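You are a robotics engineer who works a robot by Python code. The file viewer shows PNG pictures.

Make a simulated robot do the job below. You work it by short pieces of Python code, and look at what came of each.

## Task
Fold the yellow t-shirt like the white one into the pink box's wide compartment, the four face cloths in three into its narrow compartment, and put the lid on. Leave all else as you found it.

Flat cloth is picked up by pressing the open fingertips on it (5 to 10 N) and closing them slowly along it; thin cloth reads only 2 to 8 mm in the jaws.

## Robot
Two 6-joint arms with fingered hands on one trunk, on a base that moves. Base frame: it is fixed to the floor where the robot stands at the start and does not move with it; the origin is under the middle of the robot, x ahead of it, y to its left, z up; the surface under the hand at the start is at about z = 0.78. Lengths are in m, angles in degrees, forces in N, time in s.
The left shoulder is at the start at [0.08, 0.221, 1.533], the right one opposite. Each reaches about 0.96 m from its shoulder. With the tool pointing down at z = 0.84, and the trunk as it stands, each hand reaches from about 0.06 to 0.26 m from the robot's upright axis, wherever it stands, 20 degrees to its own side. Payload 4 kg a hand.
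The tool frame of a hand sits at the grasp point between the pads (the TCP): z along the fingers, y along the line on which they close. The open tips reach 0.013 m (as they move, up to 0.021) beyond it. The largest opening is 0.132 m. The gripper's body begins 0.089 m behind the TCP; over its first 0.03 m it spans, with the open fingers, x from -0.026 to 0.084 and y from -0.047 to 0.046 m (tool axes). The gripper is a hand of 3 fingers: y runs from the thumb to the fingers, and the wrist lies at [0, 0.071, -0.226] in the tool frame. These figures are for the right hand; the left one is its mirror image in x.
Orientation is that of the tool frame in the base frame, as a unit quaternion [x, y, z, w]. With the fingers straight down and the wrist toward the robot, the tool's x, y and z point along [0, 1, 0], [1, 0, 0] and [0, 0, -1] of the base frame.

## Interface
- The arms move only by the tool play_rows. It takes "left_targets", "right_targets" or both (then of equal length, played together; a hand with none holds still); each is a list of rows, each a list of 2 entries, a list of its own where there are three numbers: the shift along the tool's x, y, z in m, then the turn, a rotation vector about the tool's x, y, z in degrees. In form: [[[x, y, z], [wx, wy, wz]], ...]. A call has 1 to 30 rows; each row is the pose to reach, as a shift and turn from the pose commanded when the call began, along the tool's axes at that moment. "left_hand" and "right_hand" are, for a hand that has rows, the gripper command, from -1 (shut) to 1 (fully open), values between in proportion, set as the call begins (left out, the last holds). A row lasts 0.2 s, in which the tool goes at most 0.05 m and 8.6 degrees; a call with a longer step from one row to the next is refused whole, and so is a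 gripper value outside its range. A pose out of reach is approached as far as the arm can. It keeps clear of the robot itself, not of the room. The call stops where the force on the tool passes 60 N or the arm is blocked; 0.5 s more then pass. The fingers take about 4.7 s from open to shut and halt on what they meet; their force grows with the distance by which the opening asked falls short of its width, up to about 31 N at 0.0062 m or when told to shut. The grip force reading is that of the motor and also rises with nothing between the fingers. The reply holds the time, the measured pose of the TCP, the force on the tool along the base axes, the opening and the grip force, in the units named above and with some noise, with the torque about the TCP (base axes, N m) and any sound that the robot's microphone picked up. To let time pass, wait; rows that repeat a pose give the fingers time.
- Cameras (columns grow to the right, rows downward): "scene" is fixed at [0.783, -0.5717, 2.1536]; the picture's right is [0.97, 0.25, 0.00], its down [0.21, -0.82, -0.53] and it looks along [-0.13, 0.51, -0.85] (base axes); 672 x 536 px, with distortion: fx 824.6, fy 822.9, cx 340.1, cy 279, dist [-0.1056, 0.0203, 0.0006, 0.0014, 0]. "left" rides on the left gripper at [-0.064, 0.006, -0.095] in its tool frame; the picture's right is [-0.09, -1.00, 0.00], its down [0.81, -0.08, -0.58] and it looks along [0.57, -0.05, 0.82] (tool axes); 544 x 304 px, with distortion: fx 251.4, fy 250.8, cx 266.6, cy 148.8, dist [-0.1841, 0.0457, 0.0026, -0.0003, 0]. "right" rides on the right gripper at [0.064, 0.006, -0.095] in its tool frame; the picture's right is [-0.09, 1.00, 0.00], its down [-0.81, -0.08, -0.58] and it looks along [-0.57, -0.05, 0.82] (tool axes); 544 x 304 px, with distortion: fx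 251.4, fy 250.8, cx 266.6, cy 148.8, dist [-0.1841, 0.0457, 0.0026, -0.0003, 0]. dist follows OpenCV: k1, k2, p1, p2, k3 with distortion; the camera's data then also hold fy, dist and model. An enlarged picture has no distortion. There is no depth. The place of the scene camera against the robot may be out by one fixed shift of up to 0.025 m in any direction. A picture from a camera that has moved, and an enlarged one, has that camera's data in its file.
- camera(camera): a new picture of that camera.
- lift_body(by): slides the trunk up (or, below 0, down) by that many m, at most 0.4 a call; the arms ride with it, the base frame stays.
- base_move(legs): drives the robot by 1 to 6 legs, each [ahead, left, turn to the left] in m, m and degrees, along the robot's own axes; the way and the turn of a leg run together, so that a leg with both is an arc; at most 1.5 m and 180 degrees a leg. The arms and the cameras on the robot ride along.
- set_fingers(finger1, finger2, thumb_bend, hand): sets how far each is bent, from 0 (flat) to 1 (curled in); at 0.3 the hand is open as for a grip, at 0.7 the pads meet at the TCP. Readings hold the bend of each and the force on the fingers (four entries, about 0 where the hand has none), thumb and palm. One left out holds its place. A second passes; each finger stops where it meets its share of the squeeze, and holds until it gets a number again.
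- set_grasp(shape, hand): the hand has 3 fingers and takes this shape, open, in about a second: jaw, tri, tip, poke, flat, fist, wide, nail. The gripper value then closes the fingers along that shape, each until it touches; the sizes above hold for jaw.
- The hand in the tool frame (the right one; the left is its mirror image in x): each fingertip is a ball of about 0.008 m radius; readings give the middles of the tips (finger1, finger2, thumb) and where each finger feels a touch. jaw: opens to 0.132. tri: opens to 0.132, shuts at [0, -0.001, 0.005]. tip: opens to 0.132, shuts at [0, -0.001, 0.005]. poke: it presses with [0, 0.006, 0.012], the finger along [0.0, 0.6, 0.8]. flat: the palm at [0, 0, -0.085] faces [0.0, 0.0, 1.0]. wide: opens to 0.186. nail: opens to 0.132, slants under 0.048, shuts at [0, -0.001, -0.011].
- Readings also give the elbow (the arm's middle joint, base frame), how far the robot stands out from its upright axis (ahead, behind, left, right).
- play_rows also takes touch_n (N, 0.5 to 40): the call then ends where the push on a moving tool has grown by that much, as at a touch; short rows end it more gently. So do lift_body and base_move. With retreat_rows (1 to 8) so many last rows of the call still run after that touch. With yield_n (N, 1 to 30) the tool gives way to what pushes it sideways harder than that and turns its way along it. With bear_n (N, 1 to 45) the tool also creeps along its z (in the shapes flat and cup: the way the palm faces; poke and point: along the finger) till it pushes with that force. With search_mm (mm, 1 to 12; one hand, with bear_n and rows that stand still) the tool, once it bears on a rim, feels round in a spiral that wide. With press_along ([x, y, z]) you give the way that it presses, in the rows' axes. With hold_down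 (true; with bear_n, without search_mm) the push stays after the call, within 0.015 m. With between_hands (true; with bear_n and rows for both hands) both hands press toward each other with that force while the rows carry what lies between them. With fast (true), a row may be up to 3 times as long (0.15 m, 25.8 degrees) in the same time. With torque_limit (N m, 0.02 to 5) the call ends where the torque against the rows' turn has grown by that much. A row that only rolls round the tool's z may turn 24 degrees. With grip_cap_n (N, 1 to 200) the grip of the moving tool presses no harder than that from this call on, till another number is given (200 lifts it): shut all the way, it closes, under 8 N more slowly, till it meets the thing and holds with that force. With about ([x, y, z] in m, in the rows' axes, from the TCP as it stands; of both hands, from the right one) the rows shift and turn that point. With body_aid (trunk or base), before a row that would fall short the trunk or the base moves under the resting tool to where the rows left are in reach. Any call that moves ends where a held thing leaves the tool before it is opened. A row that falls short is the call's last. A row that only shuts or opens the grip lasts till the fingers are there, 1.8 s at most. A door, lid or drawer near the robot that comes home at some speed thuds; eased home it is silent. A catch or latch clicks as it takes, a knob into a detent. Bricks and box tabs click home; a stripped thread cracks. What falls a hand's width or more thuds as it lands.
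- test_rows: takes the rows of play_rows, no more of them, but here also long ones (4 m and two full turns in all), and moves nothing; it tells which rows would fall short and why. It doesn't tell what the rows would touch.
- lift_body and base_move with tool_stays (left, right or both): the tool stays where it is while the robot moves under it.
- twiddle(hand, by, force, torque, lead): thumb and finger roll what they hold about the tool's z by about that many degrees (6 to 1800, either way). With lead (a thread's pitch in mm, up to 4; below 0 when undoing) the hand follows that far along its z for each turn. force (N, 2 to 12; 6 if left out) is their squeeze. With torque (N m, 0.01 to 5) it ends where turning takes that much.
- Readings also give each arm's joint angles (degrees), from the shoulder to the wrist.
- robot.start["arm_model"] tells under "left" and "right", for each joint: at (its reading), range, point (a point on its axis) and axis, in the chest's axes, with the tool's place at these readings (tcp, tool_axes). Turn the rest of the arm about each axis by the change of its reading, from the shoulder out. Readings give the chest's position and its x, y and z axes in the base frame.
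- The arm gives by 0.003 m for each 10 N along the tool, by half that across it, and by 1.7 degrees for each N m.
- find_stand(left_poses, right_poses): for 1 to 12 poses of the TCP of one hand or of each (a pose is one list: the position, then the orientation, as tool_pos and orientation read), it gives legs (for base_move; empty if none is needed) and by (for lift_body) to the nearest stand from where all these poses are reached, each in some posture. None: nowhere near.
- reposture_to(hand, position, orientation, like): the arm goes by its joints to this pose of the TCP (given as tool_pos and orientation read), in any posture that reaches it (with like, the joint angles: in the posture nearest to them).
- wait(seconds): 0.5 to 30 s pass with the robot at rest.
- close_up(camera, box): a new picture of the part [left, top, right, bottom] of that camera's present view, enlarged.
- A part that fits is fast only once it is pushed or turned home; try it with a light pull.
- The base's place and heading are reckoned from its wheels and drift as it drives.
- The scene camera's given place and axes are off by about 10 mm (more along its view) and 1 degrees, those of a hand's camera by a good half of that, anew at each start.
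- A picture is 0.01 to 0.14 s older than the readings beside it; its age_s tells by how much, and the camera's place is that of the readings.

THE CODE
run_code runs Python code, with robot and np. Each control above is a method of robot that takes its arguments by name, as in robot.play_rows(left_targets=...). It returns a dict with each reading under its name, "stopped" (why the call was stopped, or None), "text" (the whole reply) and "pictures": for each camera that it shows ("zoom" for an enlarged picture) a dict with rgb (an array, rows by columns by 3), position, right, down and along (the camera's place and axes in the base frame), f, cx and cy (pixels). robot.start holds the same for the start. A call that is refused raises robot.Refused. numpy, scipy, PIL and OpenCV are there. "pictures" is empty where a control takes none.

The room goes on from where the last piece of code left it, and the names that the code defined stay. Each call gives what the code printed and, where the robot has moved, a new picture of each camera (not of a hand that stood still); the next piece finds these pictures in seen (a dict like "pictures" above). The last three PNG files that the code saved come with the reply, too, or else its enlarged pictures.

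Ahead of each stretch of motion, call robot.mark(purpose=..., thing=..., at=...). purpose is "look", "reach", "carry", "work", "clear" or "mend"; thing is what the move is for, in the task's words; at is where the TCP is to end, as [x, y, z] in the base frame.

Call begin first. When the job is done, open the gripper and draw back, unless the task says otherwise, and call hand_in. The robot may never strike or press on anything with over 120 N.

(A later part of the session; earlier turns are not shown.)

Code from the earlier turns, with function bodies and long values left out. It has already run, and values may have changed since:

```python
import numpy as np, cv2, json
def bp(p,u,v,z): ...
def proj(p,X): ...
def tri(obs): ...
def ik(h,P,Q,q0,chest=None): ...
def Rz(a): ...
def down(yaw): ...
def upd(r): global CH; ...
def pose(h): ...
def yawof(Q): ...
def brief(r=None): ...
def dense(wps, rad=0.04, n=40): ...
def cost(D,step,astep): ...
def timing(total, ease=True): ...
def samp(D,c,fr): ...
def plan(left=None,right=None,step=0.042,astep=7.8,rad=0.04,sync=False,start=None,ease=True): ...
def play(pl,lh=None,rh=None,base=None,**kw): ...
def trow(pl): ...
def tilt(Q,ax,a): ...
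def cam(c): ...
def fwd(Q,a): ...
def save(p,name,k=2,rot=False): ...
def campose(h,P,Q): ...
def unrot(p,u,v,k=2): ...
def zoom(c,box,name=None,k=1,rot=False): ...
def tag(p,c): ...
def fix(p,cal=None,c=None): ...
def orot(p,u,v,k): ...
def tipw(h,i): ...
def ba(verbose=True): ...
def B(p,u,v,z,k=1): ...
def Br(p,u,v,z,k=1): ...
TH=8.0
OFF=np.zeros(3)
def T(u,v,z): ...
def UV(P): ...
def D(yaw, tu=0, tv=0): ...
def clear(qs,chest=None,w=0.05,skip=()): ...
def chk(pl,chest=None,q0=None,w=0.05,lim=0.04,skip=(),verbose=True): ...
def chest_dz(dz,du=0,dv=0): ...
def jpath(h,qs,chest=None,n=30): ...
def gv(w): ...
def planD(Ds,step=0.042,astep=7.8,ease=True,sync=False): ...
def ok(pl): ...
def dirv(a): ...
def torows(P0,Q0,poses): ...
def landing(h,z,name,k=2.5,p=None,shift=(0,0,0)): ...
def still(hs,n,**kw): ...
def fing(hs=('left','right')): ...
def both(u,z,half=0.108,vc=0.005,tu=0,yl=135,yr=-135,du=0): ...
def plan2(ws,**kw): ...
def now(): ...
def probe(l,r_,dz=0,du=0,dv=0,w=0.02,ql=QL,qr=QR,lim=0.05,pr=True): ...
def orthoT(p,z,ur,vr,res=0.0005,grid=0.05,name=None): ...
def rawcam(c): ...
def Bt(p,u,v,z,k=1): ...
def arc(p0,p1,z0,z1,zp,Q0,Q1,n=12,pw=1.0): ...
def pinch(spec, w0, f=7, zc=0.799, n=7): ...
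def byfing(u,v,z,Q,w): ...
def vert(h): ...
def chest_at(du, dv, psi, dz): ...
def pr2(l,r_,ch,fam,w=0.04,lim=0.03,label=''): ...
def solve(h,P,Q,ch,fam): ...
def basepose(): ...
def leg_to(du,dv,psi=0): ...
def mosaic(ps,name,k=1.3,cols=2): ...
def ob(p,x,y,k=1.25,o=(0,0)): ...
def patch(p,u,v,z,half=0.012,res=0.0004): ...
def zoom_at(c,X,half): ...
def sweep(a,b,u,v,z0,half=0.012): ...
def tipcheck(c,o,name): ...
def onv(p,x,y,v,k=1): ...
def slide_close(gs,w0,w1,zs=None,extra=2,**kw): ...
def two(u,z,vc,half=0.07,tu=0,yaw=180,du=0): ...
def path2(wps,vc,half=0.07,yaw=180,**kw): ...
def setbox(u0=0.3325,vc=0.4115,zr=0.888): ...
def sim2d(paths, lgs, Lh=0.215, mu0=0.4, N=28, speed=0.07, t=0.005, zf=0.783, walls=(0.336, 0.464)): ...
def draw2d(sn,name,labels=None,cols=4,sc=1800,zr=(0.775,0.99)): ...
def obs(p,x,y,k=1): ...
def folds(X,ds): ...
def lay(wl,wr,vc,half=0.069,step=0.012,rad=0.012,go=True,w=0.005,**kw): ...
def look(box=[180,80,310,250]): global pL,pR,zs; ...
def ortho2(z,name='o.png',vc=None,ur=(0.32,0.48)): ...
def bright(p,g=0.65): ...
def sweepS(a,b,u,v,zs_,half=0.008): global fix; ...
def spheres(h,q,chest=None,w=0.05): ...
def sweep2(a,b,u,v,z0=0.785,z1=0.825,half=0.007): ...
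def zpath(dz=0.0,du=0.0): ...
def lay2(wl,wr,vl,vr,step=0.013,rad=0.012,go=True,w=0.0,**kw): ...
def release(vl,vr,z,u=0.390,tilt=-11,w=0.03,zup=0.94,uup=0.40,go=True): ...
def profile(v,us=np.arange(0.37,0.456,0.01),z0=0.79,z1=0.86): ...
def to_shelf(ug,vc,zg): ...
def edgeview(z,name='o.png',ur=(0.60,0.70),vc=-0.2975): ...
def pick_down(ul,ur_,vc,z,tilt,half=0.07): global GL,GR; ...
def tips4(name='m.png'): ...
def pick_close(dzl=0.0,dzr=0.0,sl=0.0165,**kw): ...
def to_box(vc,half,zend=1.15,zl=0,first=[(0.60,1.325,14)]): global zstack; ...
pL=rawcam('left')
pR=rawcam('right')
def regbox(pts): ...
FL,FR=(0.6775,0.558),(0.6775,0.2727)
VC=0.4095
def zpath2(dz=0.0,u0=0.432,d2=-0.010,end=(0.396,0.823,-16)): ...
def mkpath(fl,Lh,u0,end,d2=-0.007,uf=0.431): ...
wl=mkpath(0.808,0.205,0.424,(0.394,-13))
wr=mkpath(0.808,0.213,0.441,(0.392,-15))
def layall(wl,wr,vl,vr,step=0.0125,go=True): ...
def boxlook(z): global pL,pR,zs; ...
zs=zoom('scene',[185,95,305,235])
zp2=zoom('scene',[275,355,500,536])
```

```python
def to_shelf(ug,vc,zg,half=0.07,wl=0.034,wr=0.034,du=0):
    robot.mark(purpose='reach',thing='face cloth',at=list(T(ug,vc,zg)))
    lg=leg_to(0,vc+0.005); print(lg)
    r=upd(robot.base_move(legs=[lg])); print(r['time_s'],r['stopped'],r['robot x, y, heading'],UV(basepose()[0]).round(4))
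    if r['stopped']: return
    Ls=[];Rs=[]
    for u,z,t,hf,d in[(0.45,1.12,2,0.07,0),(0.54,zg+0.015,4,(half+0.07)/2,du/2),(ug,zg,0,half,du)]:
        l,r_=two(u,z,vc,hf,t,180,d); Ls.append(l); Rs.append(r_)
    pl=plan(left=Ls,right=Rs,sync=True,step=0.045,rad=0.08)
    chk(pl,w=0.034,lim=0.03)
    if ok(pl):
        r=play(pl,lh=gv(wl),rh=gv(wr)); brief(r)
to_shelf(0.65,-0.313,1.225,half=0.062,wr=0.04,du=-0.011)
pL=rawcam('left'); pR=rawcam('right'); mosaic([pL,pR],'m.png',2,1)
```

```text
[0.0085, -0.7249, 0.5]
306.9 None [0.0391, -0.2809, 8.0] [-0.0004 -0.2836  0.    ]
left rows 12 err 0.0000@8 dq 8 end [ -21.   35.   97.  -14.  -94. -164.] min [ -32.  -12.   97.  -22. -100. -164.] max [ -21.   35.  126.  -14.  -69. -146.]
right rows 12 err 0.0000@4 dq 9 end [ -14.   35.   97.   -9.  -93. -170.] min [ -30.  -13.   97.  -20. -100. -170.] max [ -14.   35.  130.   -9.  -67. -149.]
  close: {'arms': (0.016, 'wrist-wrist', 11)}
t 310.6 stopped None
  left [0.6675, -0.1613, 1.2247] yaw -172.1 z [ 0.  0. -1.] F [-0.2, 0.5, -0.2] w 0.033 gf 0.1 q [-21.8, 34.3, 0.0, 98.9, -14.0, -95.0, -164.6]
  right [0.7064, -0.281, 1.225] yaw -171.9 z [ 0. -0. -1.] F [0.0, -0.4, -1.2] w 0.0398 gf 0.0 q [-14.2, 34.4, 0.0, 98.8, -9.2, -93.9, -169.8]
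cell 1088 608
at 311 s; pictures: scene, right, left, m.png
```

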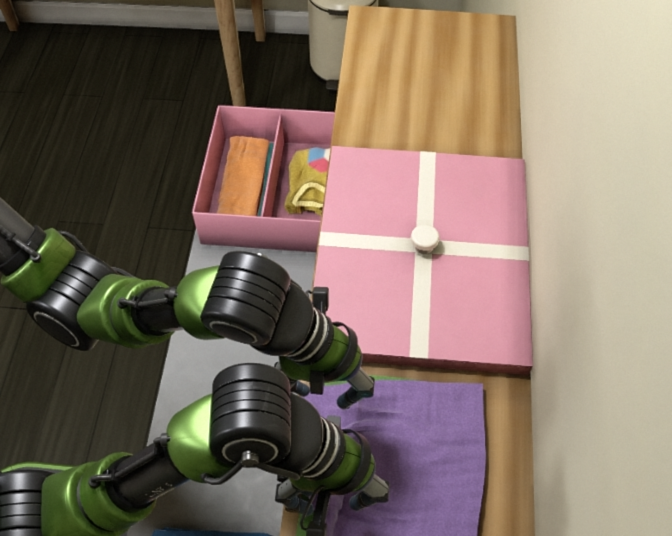

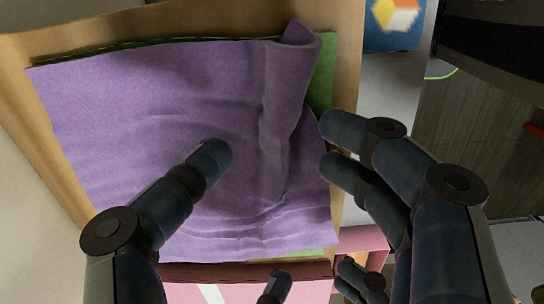

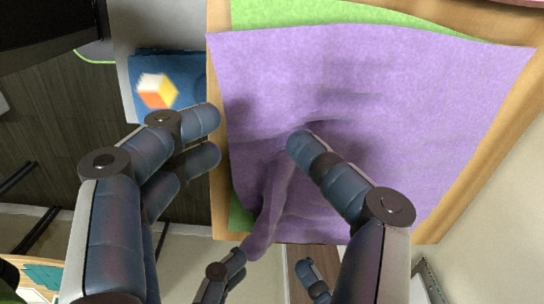

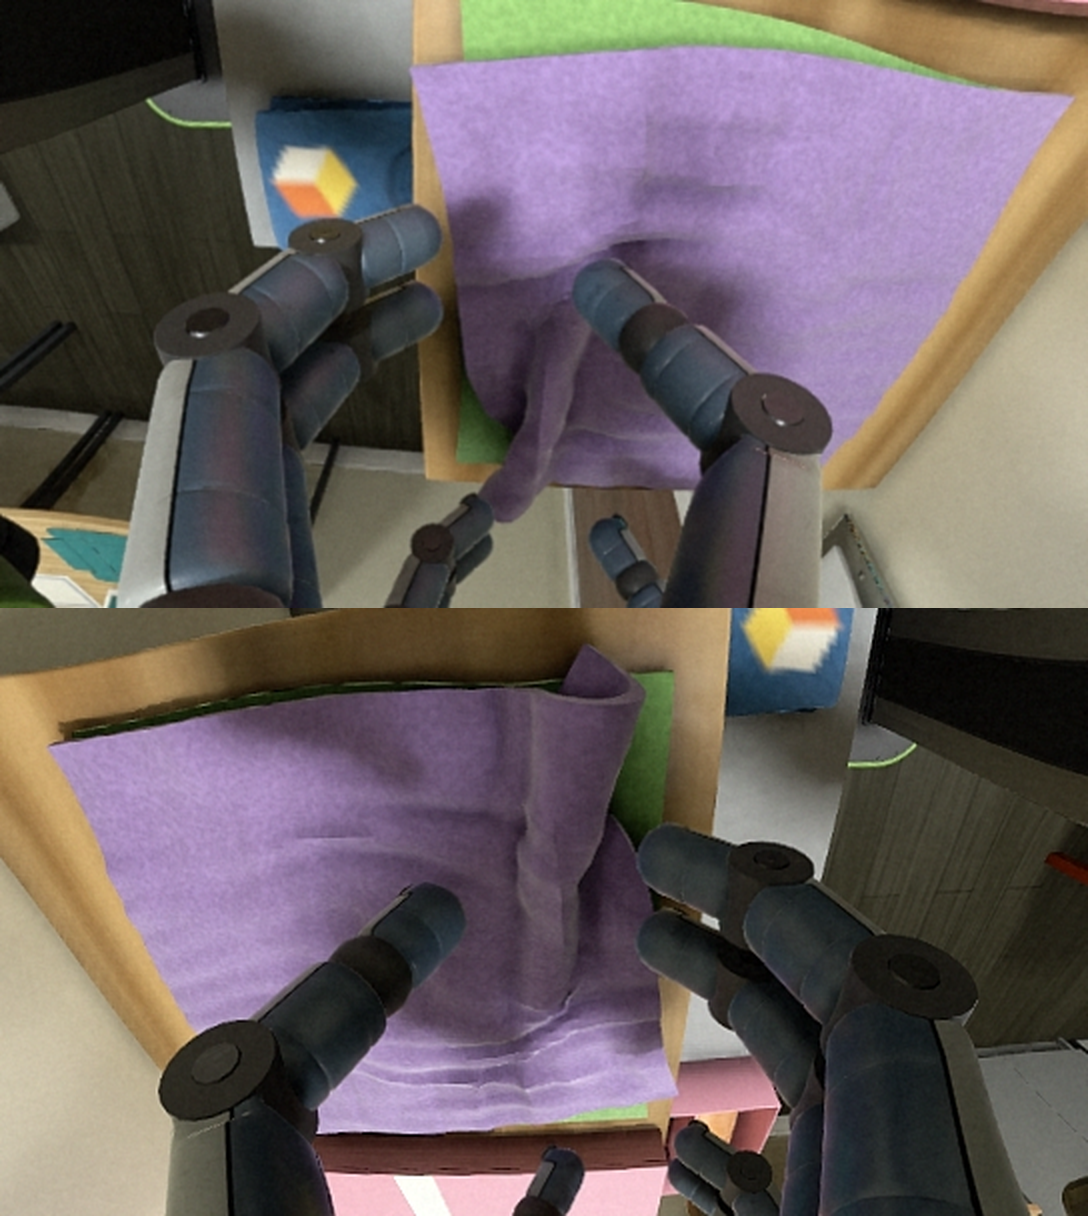

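```python
edgeview(1.163,vc=-0.311,ur=(0.595,0.705))
for v in (-0.365,-0.38):
    X=T(0.665,v,1.175); a_=zoom_at(pL,X,50); b_=zoom_at(pR,X,60)
    print(v,' '.join('%.3f:%.4f(%.1f)'%((u,)+tuple(sweep2(a_,b_,u,v,1.155,1.20,0.004)[[1,0]])) for u in np.arange(0.645,0.70,0.006)))
for (u,v) in ((0.635,-0.245),(0.66,-0.235),(0.635,-0.225)):
    X=T(u,v,1.164); a_=zoom_at(pL,X,50); b_=zoom_at(pR,X,50); print(u,v,sweep2(a_,b_,u,v,1.155,1.18,0.007))
a=zoom('left',[200,170,320,270]); b=zoom('right',[230,10,370,170]); mosaic([bright(a,0.65),bright(b,0.65)],'m.png',1.25)
```

```text
-0.365 0.645:1.1830(0.8) 0.651:1.1780(0.9) 0.657:1.1800(0.9) 0.663:1.1675(0.8) 0.669:1.1735(0.9) 0.675:1.1695(0.8) 0.681:1.1645(0.7) 0.687:1.1945(0.8) 0.693:1.1735(0.8) 0.699:1.1740(0.8)
-0.38 0.645:1.1885(0.8) 0.651:1.1615(0.8) 0.657:1.1735(0.9) 0.663:1.1585(0.8) 0.669:1.1775(0.9) 0.675:1.1675(0.7) 0.681:1.1845(0.8) 0.687:1.1725(0.8) 0.693:1.1610(0.8) 0.699:1.1615(0.8)
0.635 -0.245 [ 0.6848  1.164  -0.002 ]
0.66 -0.235 [ 0.5709  1.1685 -0.003 ]
0.635 -0.225 [ 0.6701  1.165  -0.002 ]
cell 680 383
at 311 s; pictures: o.png, m.png
```

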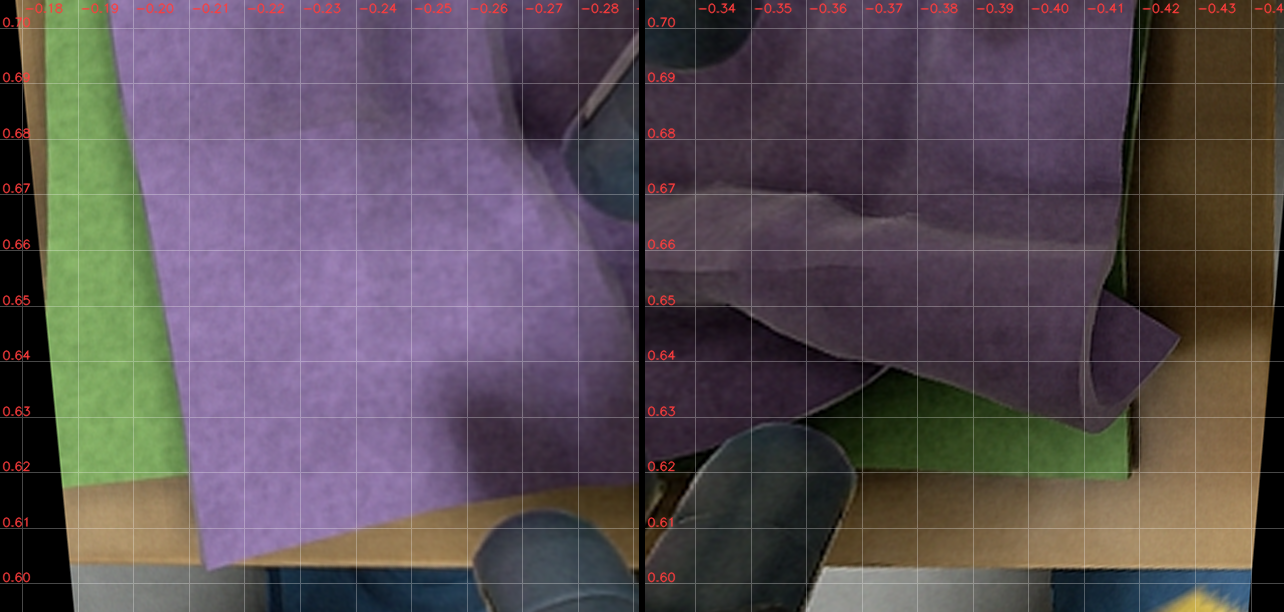

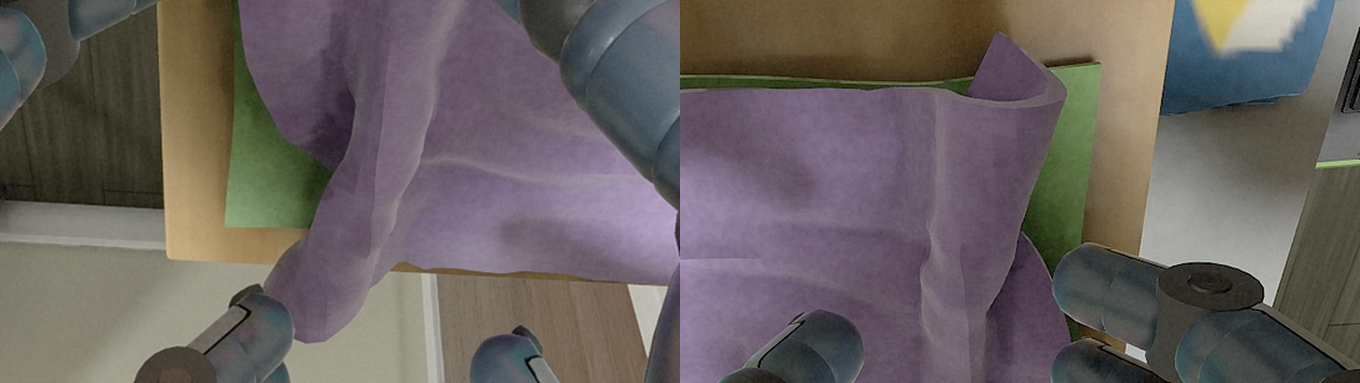

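```python
GL=(T(0.6295,-0.257,1.1703),D(185,0)); GR=(T(0.655,-0.378,1.180),D(180,0))
pl=plan(left=[(GL[0]+[0,0,0.02],GL[1]),GL],right=[(GR[0]+[0,0,0.02],GR[1]),GR],step=0.012,rad=0.01)
chk(pl,w=0.034,lim=0.02,skip=('stack',))
robot.mark(purpose='reach',thing='face cloth',at=list((GL[0]+GR[0])/2))
if ok(pl):
    r=play(pl); brief(r)
    for h in('left','right'): print(h,[UV(tipw(h,i)).round(4).tolist() for i in range(3)])
    def tips4(name='m.png'):
        a=zoom('left',[160,204,338,304]); b=zoom('right',[222,204,400,304]); a1=zoom('left',[165,55,365,168]); b1=zoom('right',[175,40,395,164]); mosaic([bright(x,0.7) for x in(a,b,a1,b1)],name,1.25)
    tips4()
```

```text
left rows 7 err 0.0000@0 dq 2 end [ -23.   29.   97.  -18.  -90. -158.] min [ -23.   29.   97.  -18.  -94. -164.] max [ -22.   34.   98.  -14.  -90. -158.]
right rows 7 err 0.0000@0 dq 1 end [ -14.   30.   97.   -9.  -88. -169.] min [ -14.   30.   97.   -9.  -93. -170.] max [ -14.   34.   98.   -9.  -88. -169.]
  close: {'arms': (0.008, 'wrist-wrist', 5), 'l:shelf': (0.007, 'tip', 6), 'r:shelf': (0.017, 'tip', 6)}
t 312.5 stopped None
  left [0.6594, -0.1671, 1.1708] yaw -167.0 z [-0. -0. -1.] F [-0.7, 0.6, 0.9] w 0.0332 gf 0.0 q [-23.1, 29.4, 0.0, 97.0, -17.5, -89.8, -157.7]
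  right [0.7009, -0.2829, 1.1803] yaw -171.9 z [-0.    0.01 -1.  ] F [0.5, 1.0, 0.4] w 0.0398 gf 0.1 q [-14.0, 30.0, 0.0, 97.9, -8.7, -88.6, -168.8]
left [[0.6037, -0.247, 1.1665], [0.6058, -0.2713, 1.166], [0.6556, -0.2545, 1.1669]]
right [[0.6264, -0.3905, 1.176], [0.627, -0.3652, 1.1763], [0.6833, -0.3772, 1.1769]]
cell 680 383
at 313 s; pictures: scene, right, left, m.png
```

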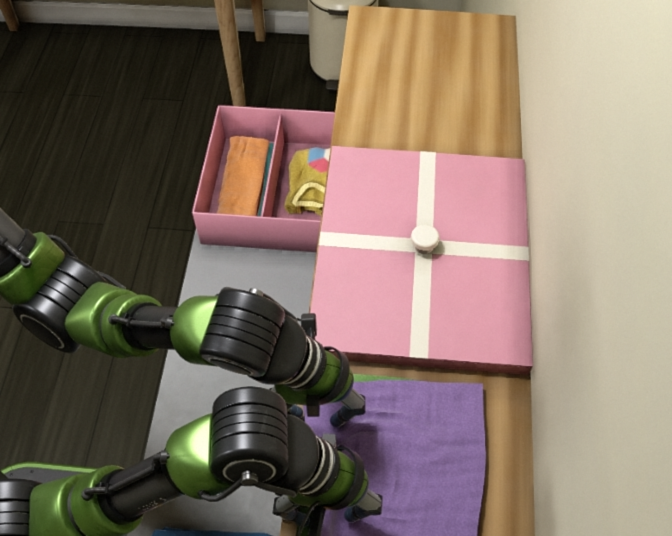

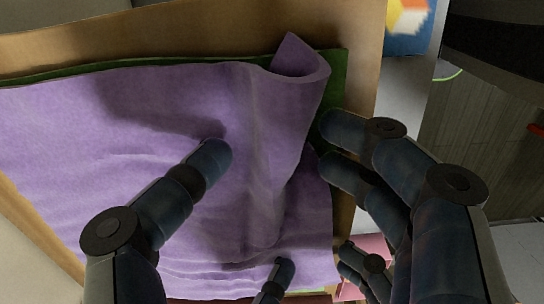

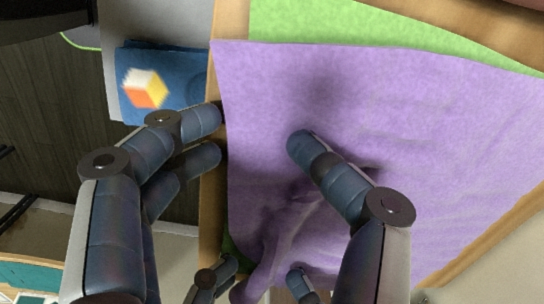

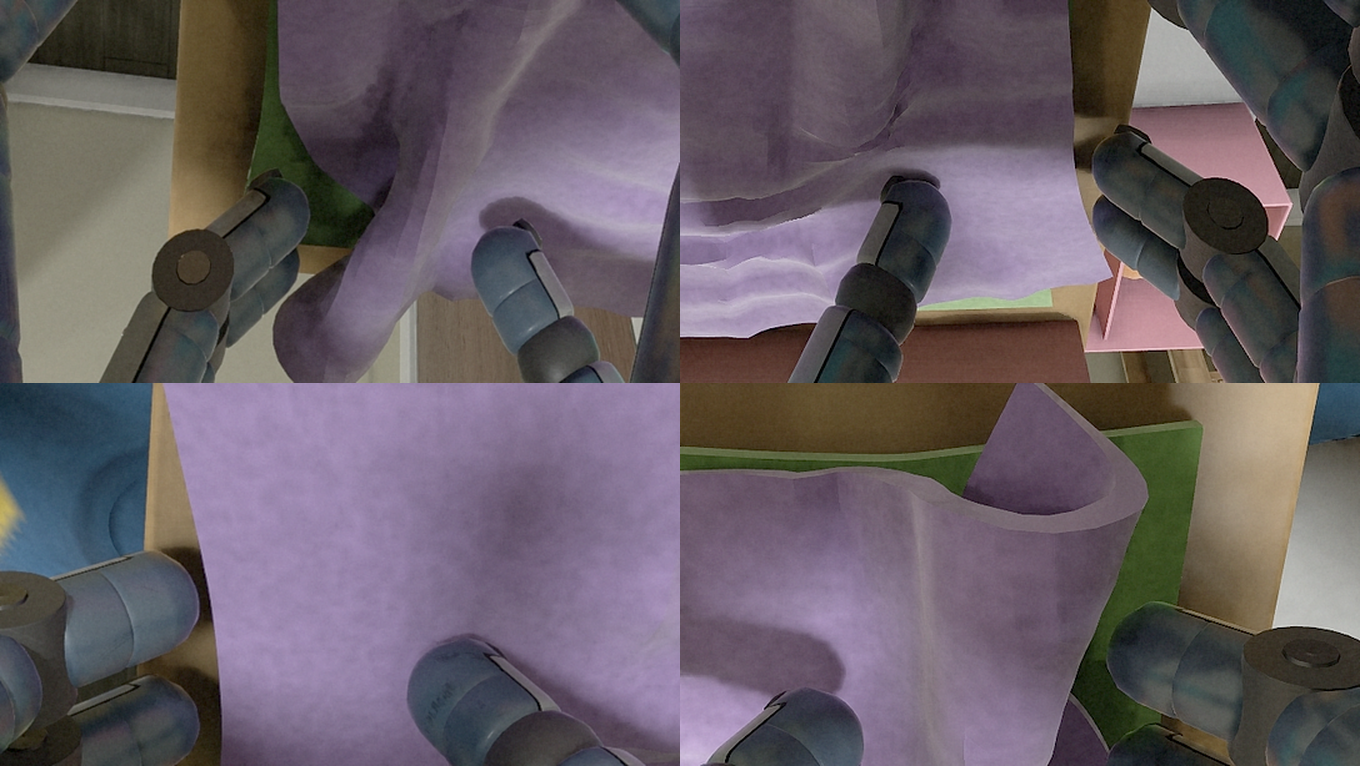

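```python
def close_rise(spec):
    # spec: hand -> (pose, slide, rise)
    fr=np.minimum(1,np.arange(1,9)/6); rz=np.array([0,0.05,0.2,0.4,0.7,0.95,1,1])
    pl={h:[(g[0]-g[1][:,1]*np.array([1,1,0])*sl*f+[0,0,rs*k],g[1]) for f,k in zip(fr,rz)] for h,(g,sl,rs) in spec.items()}
    r=play(pl,lh=-1,rh=-1,grip_cap_n=12); brief(r); fing()
close_rise({'left':(GL,0.0165,0.0055),'right':(GR,0.0,0.0)}); tips4()
```

```text
t 314.7 stopped None
  left [0.6753, -0.1625, 1.1751] yaw -167.0 z [-0. -0. -1.] F [-0.6, -0.3, 0.0] w 0.0 gf 12.1 q [-22.1, 31.6, 0.0, 94.0, -16.9, -88.9, -158.2]
  right [0.7013, -0.2832, 1.1794] yaw -172.5 z [-0. -0. -1.] F [1.2, -0.1, -0.1] w 0.0 gf 12.0 q [-14.2, 30.0, 0.0, 97.8, -9.5, -88.6, -168.5]
   left tips [[-0.0121, 0.0061, 0.0059], [0.0125, 0.0055, 0.0069], [-0.0007, -0.009, 0.0066]] ff [0.0, 0.1, 0.0, 0.1, 0.0, 0.0]
   right tips [[0.0115, 0.007, 0.0059], [-0.0124, 0.0064, 0.0058], [0.0, -0.011, 0.0045]] ff [0.1, 0.0, 0.1, 0.1, 0.0, 0.0]
cell 680 383
at 315 s; pictures: scene, right, left, m.png
```

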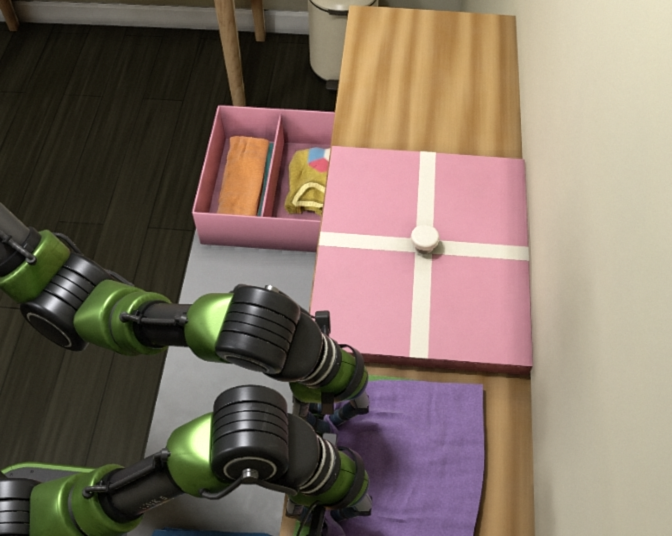

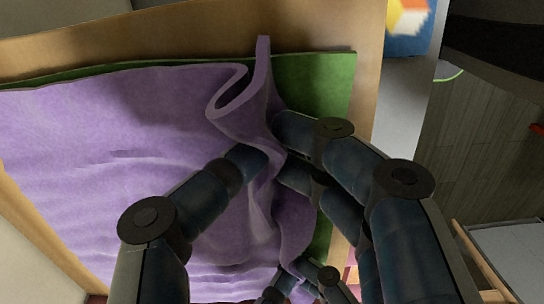

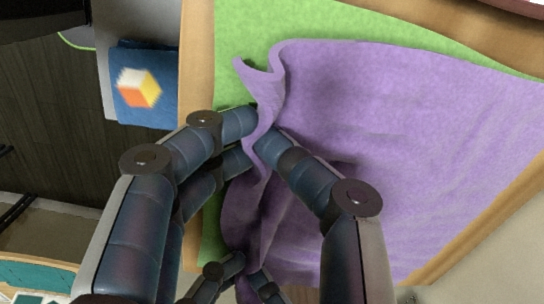

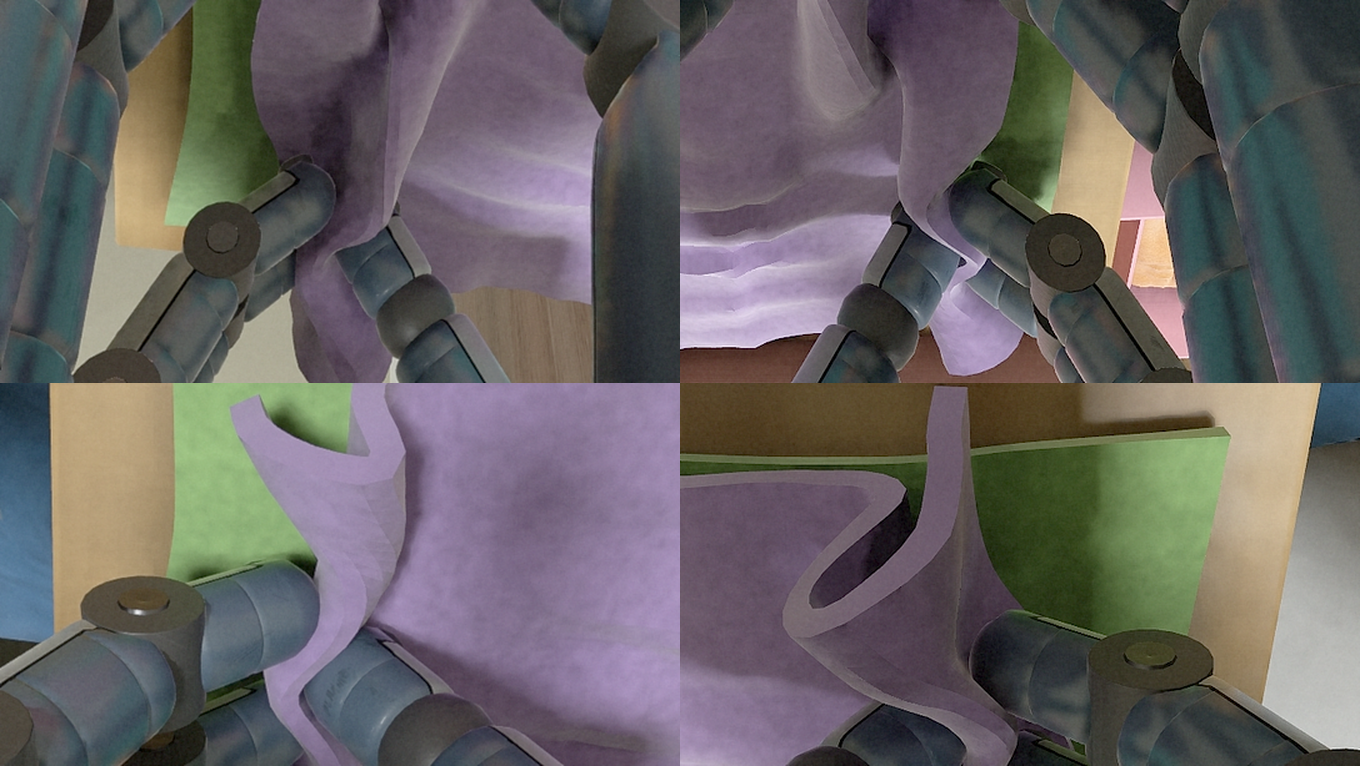

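```python
robot.mark(purpose='carry',thing='face cloth',at=list(T(0.415,-0.315,1.15)))
pl=plan(left=[(T(0.644,-0.254,1.205),D(183)),(T(0.635,-0.251,1.25),D(180,4))],right=[(T(0.654,-0.378,1.203),D(180)),(T(0.64,-0.378,1.24),D(180,4))],step=0.02,rad=0.02,sync=True)
chk(pl,w=0.0,lim=0.02,skip=('stack',))
if ok(pl):
    r=play(pl); brief(r)
    pL=rawcam('left'); pR=rawcam('right'); mosaic([bright(pL,0.8),bright(pR,0.8)],'m.png',2,1)
```

```text
left rows 5 err 0.0000@3 dq 3 end [ -22.   34.  103.  -15.  -95. -165.] min [ -22.   32.   94.  -16.  -95. -165.] max [ -22.   34.  103.  -15.  -90. -159.]
right rows 5 err 0.0000@3 dq 3 end [ -15.   31.  106.  -10.  -95. -170.] min [ -15.   31.   98.  -10.  -95. -170.] max [ -14.   32.  106.   -9.  -89. -169.]
  close: {'arms': (0.008, 'wrist-wrist', 0)}
t 316.4 stopped None
  left [0.6635, -0.1606, 1.2501] yaw -171.7 z [ 0.07  0.01 -1.  ] F [-0.7, 0.0, -0.2] w 0.0 gf 11.9 q [-22.5, 34.1, 0.0, 103.7, -15.9, -95.6, -165.0]
  right [0.6868, -0.2852, 1.2404] yaw -171.8 z [ 0.07  0.01 -1.  ] F [0.8, 0.1, -0.5] w 0.0 gf 12.3 q [-15.1, 31.2, 0.0, 106.9, -10.6, -94.7, -170.2]
cell 1088 608
at 316 s; pictures: scene, right, left, m.png
```

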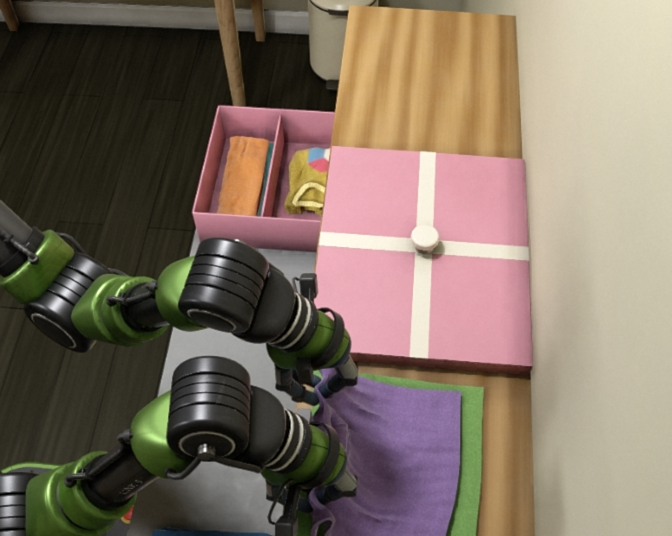

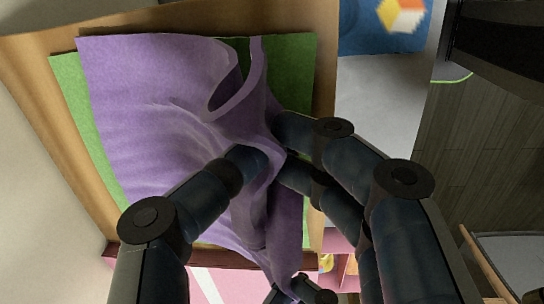

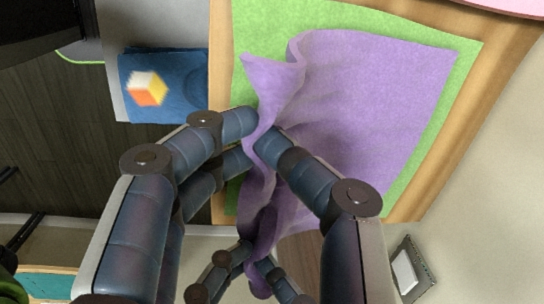

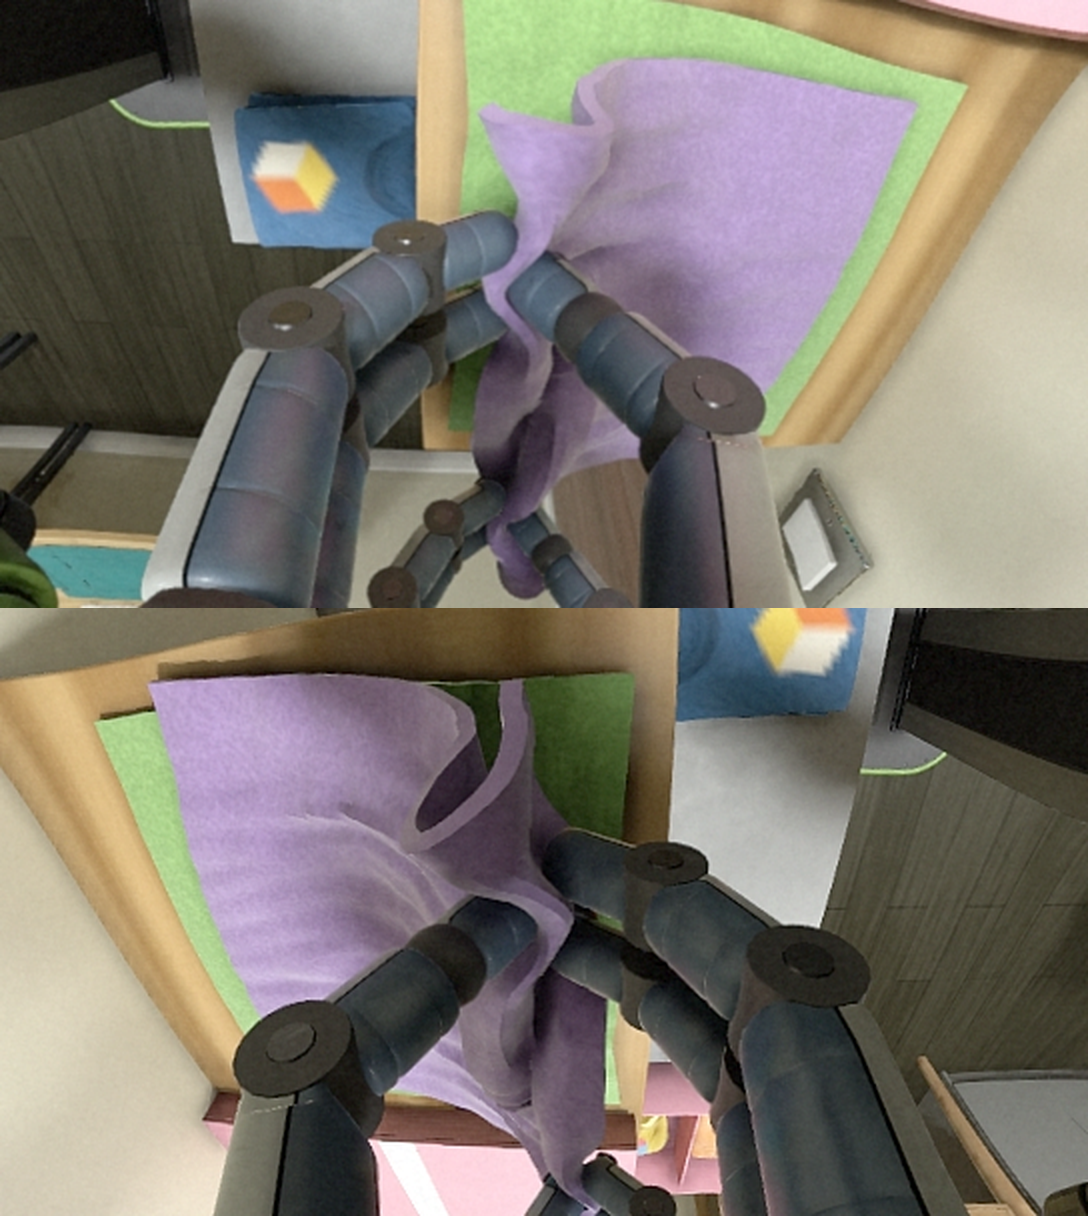

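```python
def to_box(vcs,half,zend=1.17,dzl=0,first=[(0.58,1.305,13)]):
    Ls=[];Rs=[]
    for (u,z,t),vc in zip(first+[(0.51,1.305,17),(0.45,1.25,12),(0.415,zend,0)],vcs):
        l,r_=two(u,z,vc,half,t); Ls.append((l[0]+[0,0,dzl/2],l[1])); Rs.append((r_[0]-[0,0,dzl/2],r_[1]))
    pl=plan(left=Ls,right=Rs,sync=True,step=0.026,rad=0.05)
    chk(pl,w=0.0,lim=0.015)
    if not ok(pl): return
    r=play(pl); brief(r)
    if r['stopped']: return
    global zstack
    zstack=zoom('scene',[270,350,540,536])
    b=UV(basepose()[0]); lg=leg_to(-0.004,b[1]+VC-vcs[-1]+0.002); print(lg)
    robot.mark(purpose='carry',thing='face cloth',at=list(T(0.415,VC,zend)))
    r=upd(robot.base_move(legs=[lg])); brief(r); print(r['robot x, y, heading'],[UV(pose(h)[0]).round(4) for h in('left','right')])
to_box([-0.308,-0.30,-0.292,-0.288],0.065,zend=1.15,dzl=0.018)
pL=rawcam('left'); pR=rawcam('right'); mosaic([pL,pR],'m.png',2,1)
zs=zoom('scene',[150,0,370,250],'z.png',1.5); save(zstack,'z2.png',1.2)
```

```text
left rows 15 err 0.0000@1 dq 6 end [ -32.    1.  136.  -20. -101. -159.] min [ -33.    1.  106.  -27. -105. -169.] max [ -23.   34.  141.  -16.  -96. -159.]
right rows 15 err 0.0000@1 dq 6 end [ -30.   -2.  135.  -19.  -97. -159.] min [ -30.   -2.  109.  -24. -102. -171.] max [ -15.   31.  142.  -11.  -95. -159.]
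  close: {}
t 319.9 stopped None
  left [0.4421, -0.1625, 1.1586] yaw -172.1 z [ 0. -0. -1.] F [-0.4, -0.3, 0.3] w 0.0 gf 12.3 q [-31.6, 1.2, 0.0, 136.1, -19.9, -100.8, -158.7]
  right [0.46, -0.2913, 1.1411] yaw -172.1 z [-0. -0. -1.] F [0.1, 0.6, 0.1] w 0.0 gf 11.9 q [-30.1, -1.4, 0.0, 135.3, -19.0, -97.6, -158.6]
[-0.0036, 0.6995, 0.0]
t 324.7 stopped None
  left [0.352, 0.5213, 1.1588] yaw -173.7 z [ 0. -0. -1.] F [-0.4, 0.2, -0.1] w 0.0 gf 11.3 q [-31.6, 1.2, 0.0, 136.1, -19.9, -100.8, -158.7]
  right [0.3661, 0.392, 1.1415] yaw -173.7 z [-0. -0. -1.] F [0.3, 0.5, -0.3] w 0.0 gf 12.3 q [-30.1, -1.4, 0.0, 135.4, -19.1, -97.6, -158.6]
[-0.053, 0.4142, 6.5] [array([0.4211, 0.4672, 1.1588]), array([0.4171, 0.3372, 1.1415])]
cell 1088 608
at 326 s; pictures: scene, right, left, m.png, z.png, z2.png
```

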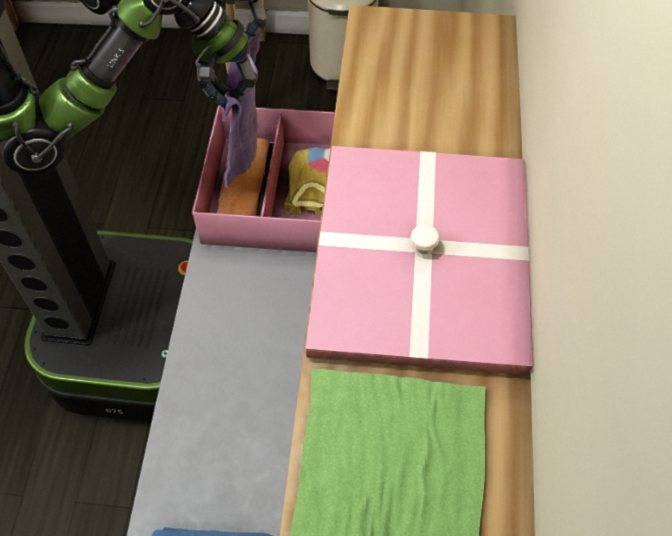

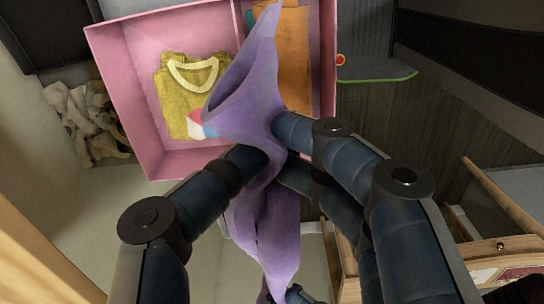

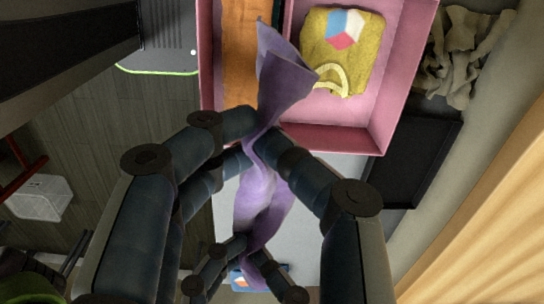

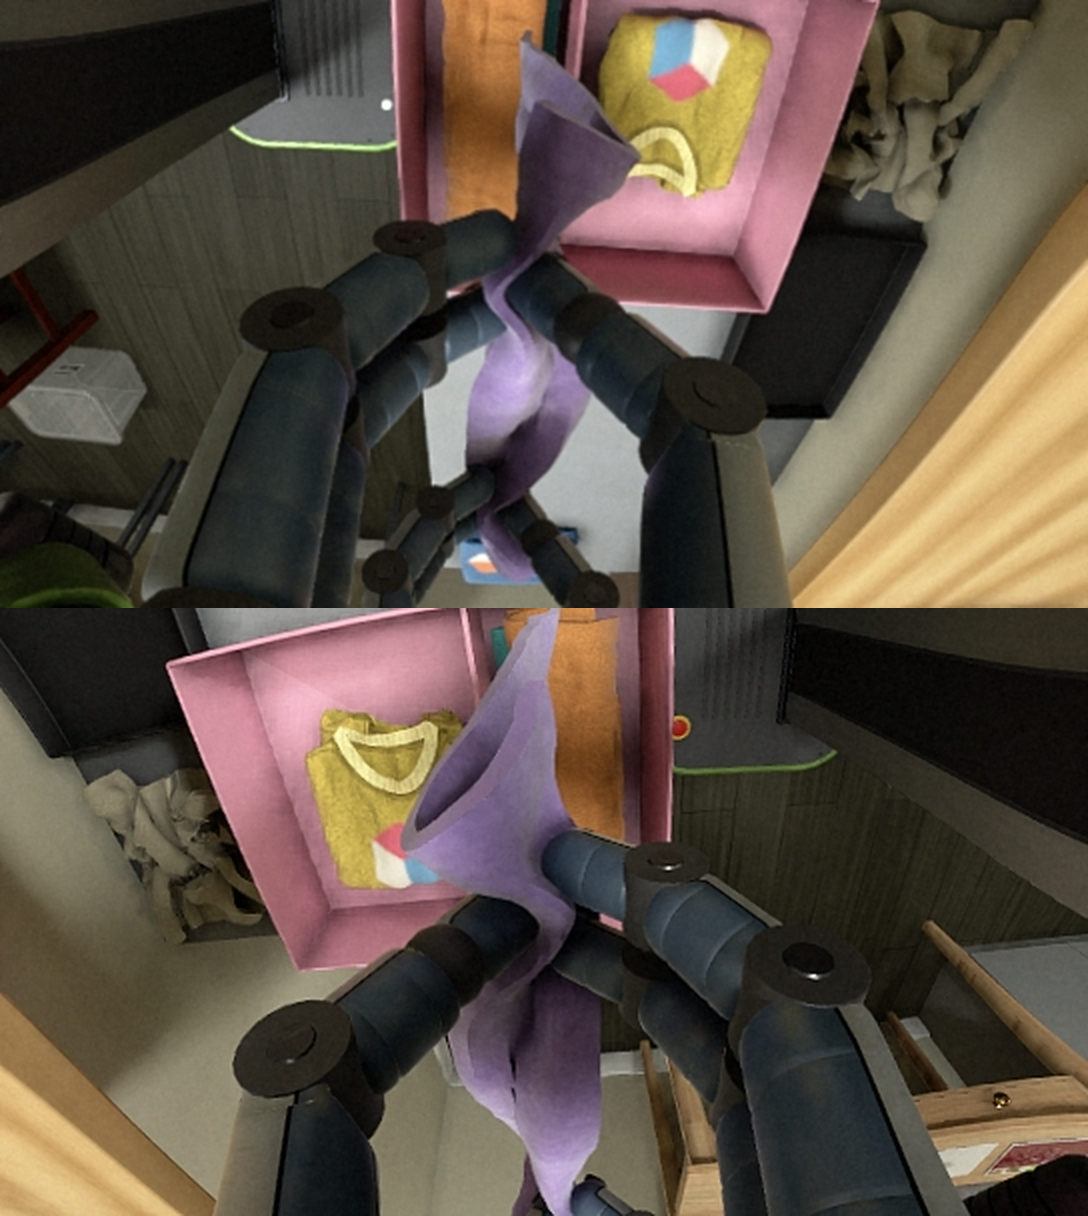

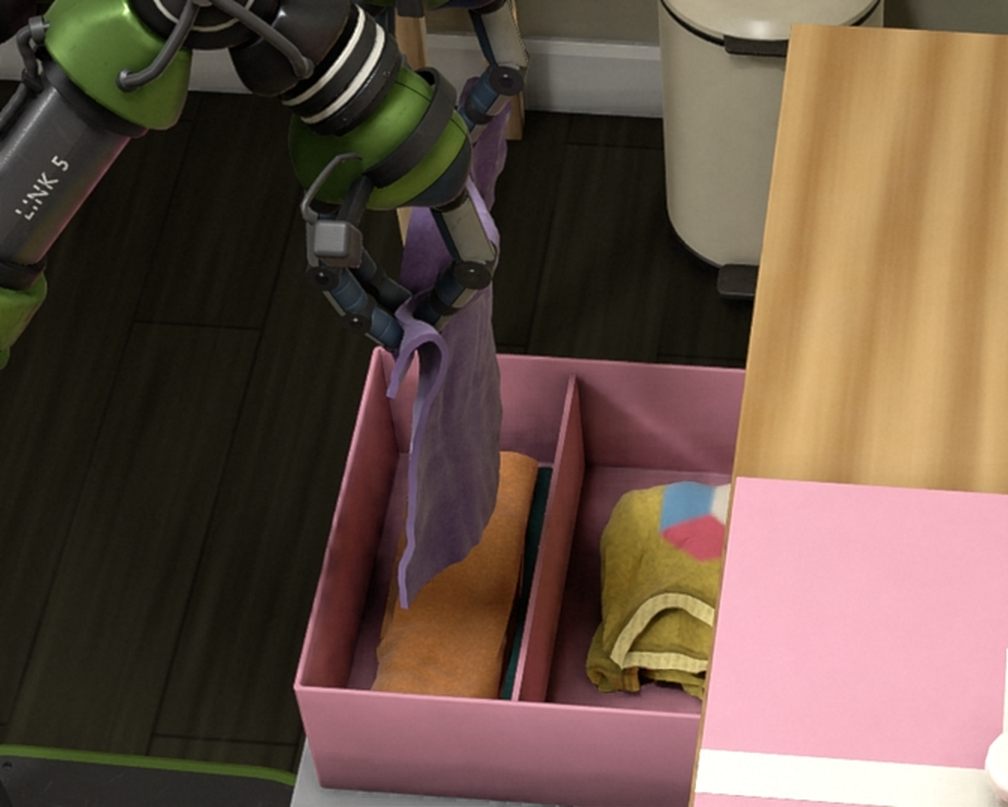

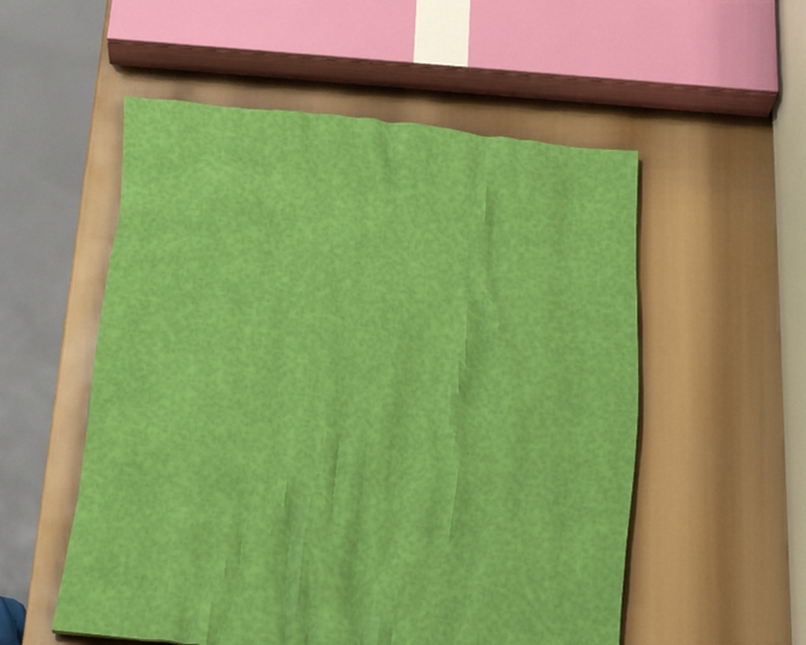

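```python
d=regbox([(pL,769,313,2)+FR,(pR,166,55,2)+FR,(pR,299,361,2)+FL]); print(d)
print('near wall',Bt(pL,391,20,0.8875,2).round(4),Bt(pL,398,200,0.8875,2).round(4),Bt(pR,675,20,0.8875,2).round(4),Bt(pR,672,220,0.8875,2).round(4))
SOFF=np.array([d[0],d[1],0])
X,e=tri([ob(pR,557,0,k=2),obs(zs,404,605,k=1.5)]); print('botright',UV(X).round(4),np.round(e,4))
for zz in (0.93,0.95,0.97): 
    X=B(pL,527,35,zz,2); print(zz,UV(X).round(4),(proj(obs(zs,0,0)[0],np.array([X]))[0]*1.5).round(0))
for zz in (0.94,0.95,0.96): print([UV(bp(obs(zs,0,0)[0],x/1.5,y/1.5,zz)).round(3).tolist() for x,y in((404,605),(462,560),(497,500))])
X,e=tri([ob(pR,535,75,k=2),obs(zs,393,398,k=1.5)]); print('topright',UV(X).round(4),np.round(e,4))
```

```text
[[-0.0014 -0.007 ]
 [-0.0054 -0.0021]
 [-0.0051 -0.0032]]
[-0.004  -0.0041]
near wall [0.3286 0.5002 0.8875] [0.3261 0.3607 0.8875] [0.3261 0.3021 0.8875] [0.3268 0.4463 0.8875]
botright [0.4029 0.2811 0.9592] [0.0006 0.0006]
0.93 [0.4232 0.4987 0.93  ] [495. 372.]
0.95 [0.4231 0.5011 0.95  ] [493. 348.]
0.97 [0.423  0.5035 0.97  ] [490. 322.]
[[0.399, 0.296, 0.94], [0.428, 0.334, 0.94], [0.442, 0.383, 0.94]]
[[0.401, 0.288, 0.95], [0.431, 0.326, 0.95], [0.445, 0.374, 0.95]]
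[[0.404, 0.28, 0.96], [0.433, 0.317, 0.96], [0.447, 0.366, 0.96]]
topright [0.4157 0.2883 1.1283] [0.0022 0.0022]
at 326 s; pictures: none, as the robot has not moved
```

```python
VC=0.411; setbox(0.3272,VC)
vl,vr=VC+0.0695,VC-0.0665
pl=plan(left=[(T(0.423,vl,1.085),D(180))],right=[(T(0.432,vr,1.061),D(180))],step=0.02,sync=True)
chk(pl,w=0,lim=0.02)
if ok(pl):
    r=play(pl); brief(r)
    look([175,50,325,250]); save(bright(zs),'z.png',1.5)
```

```text
left rows 6 err 0.0000@2 dq 3 end [ -30.   -6.  129.  -19.  -87. -154.] min [ -31.   -6.  129.  -20.  -99. -158.] max [ -30.    0.  135.  -19.  -87. -154.]
right rows 6 err 0.0000@3 dq 3 end [ -29.   -6.  124.  -18.  -82. -155.] min [ -30.   -6.  124.  -19.  -96. -158.] max [ -29.   -2.  134.  -18.  -82. -155.]
  close: {}
t 328.1 stopped None
  left [0.3518, 0.5335, 1.0848] yaw -172.0 z [-0.   -0.01 -1.  ] F [-0.1, -2.0, -0.7] w 0.0 gf 12.0 q [-29.6, -6.6, 0.0, 129.6, -19.2, -87.5, -154.2]
  right [0.38, 0.4011, 1.0607] yaw -171.8 z [-0. -0. -1.] F [0.3, 2.8, 0.5] w 0.0 gf 12.5 q [-29.6, -6.0, 0.0, 124.6, -17.7, -82.4, -155.5]
cell 979 552
at 329 s; pictures: scene, right, left, m.png, z.png
```

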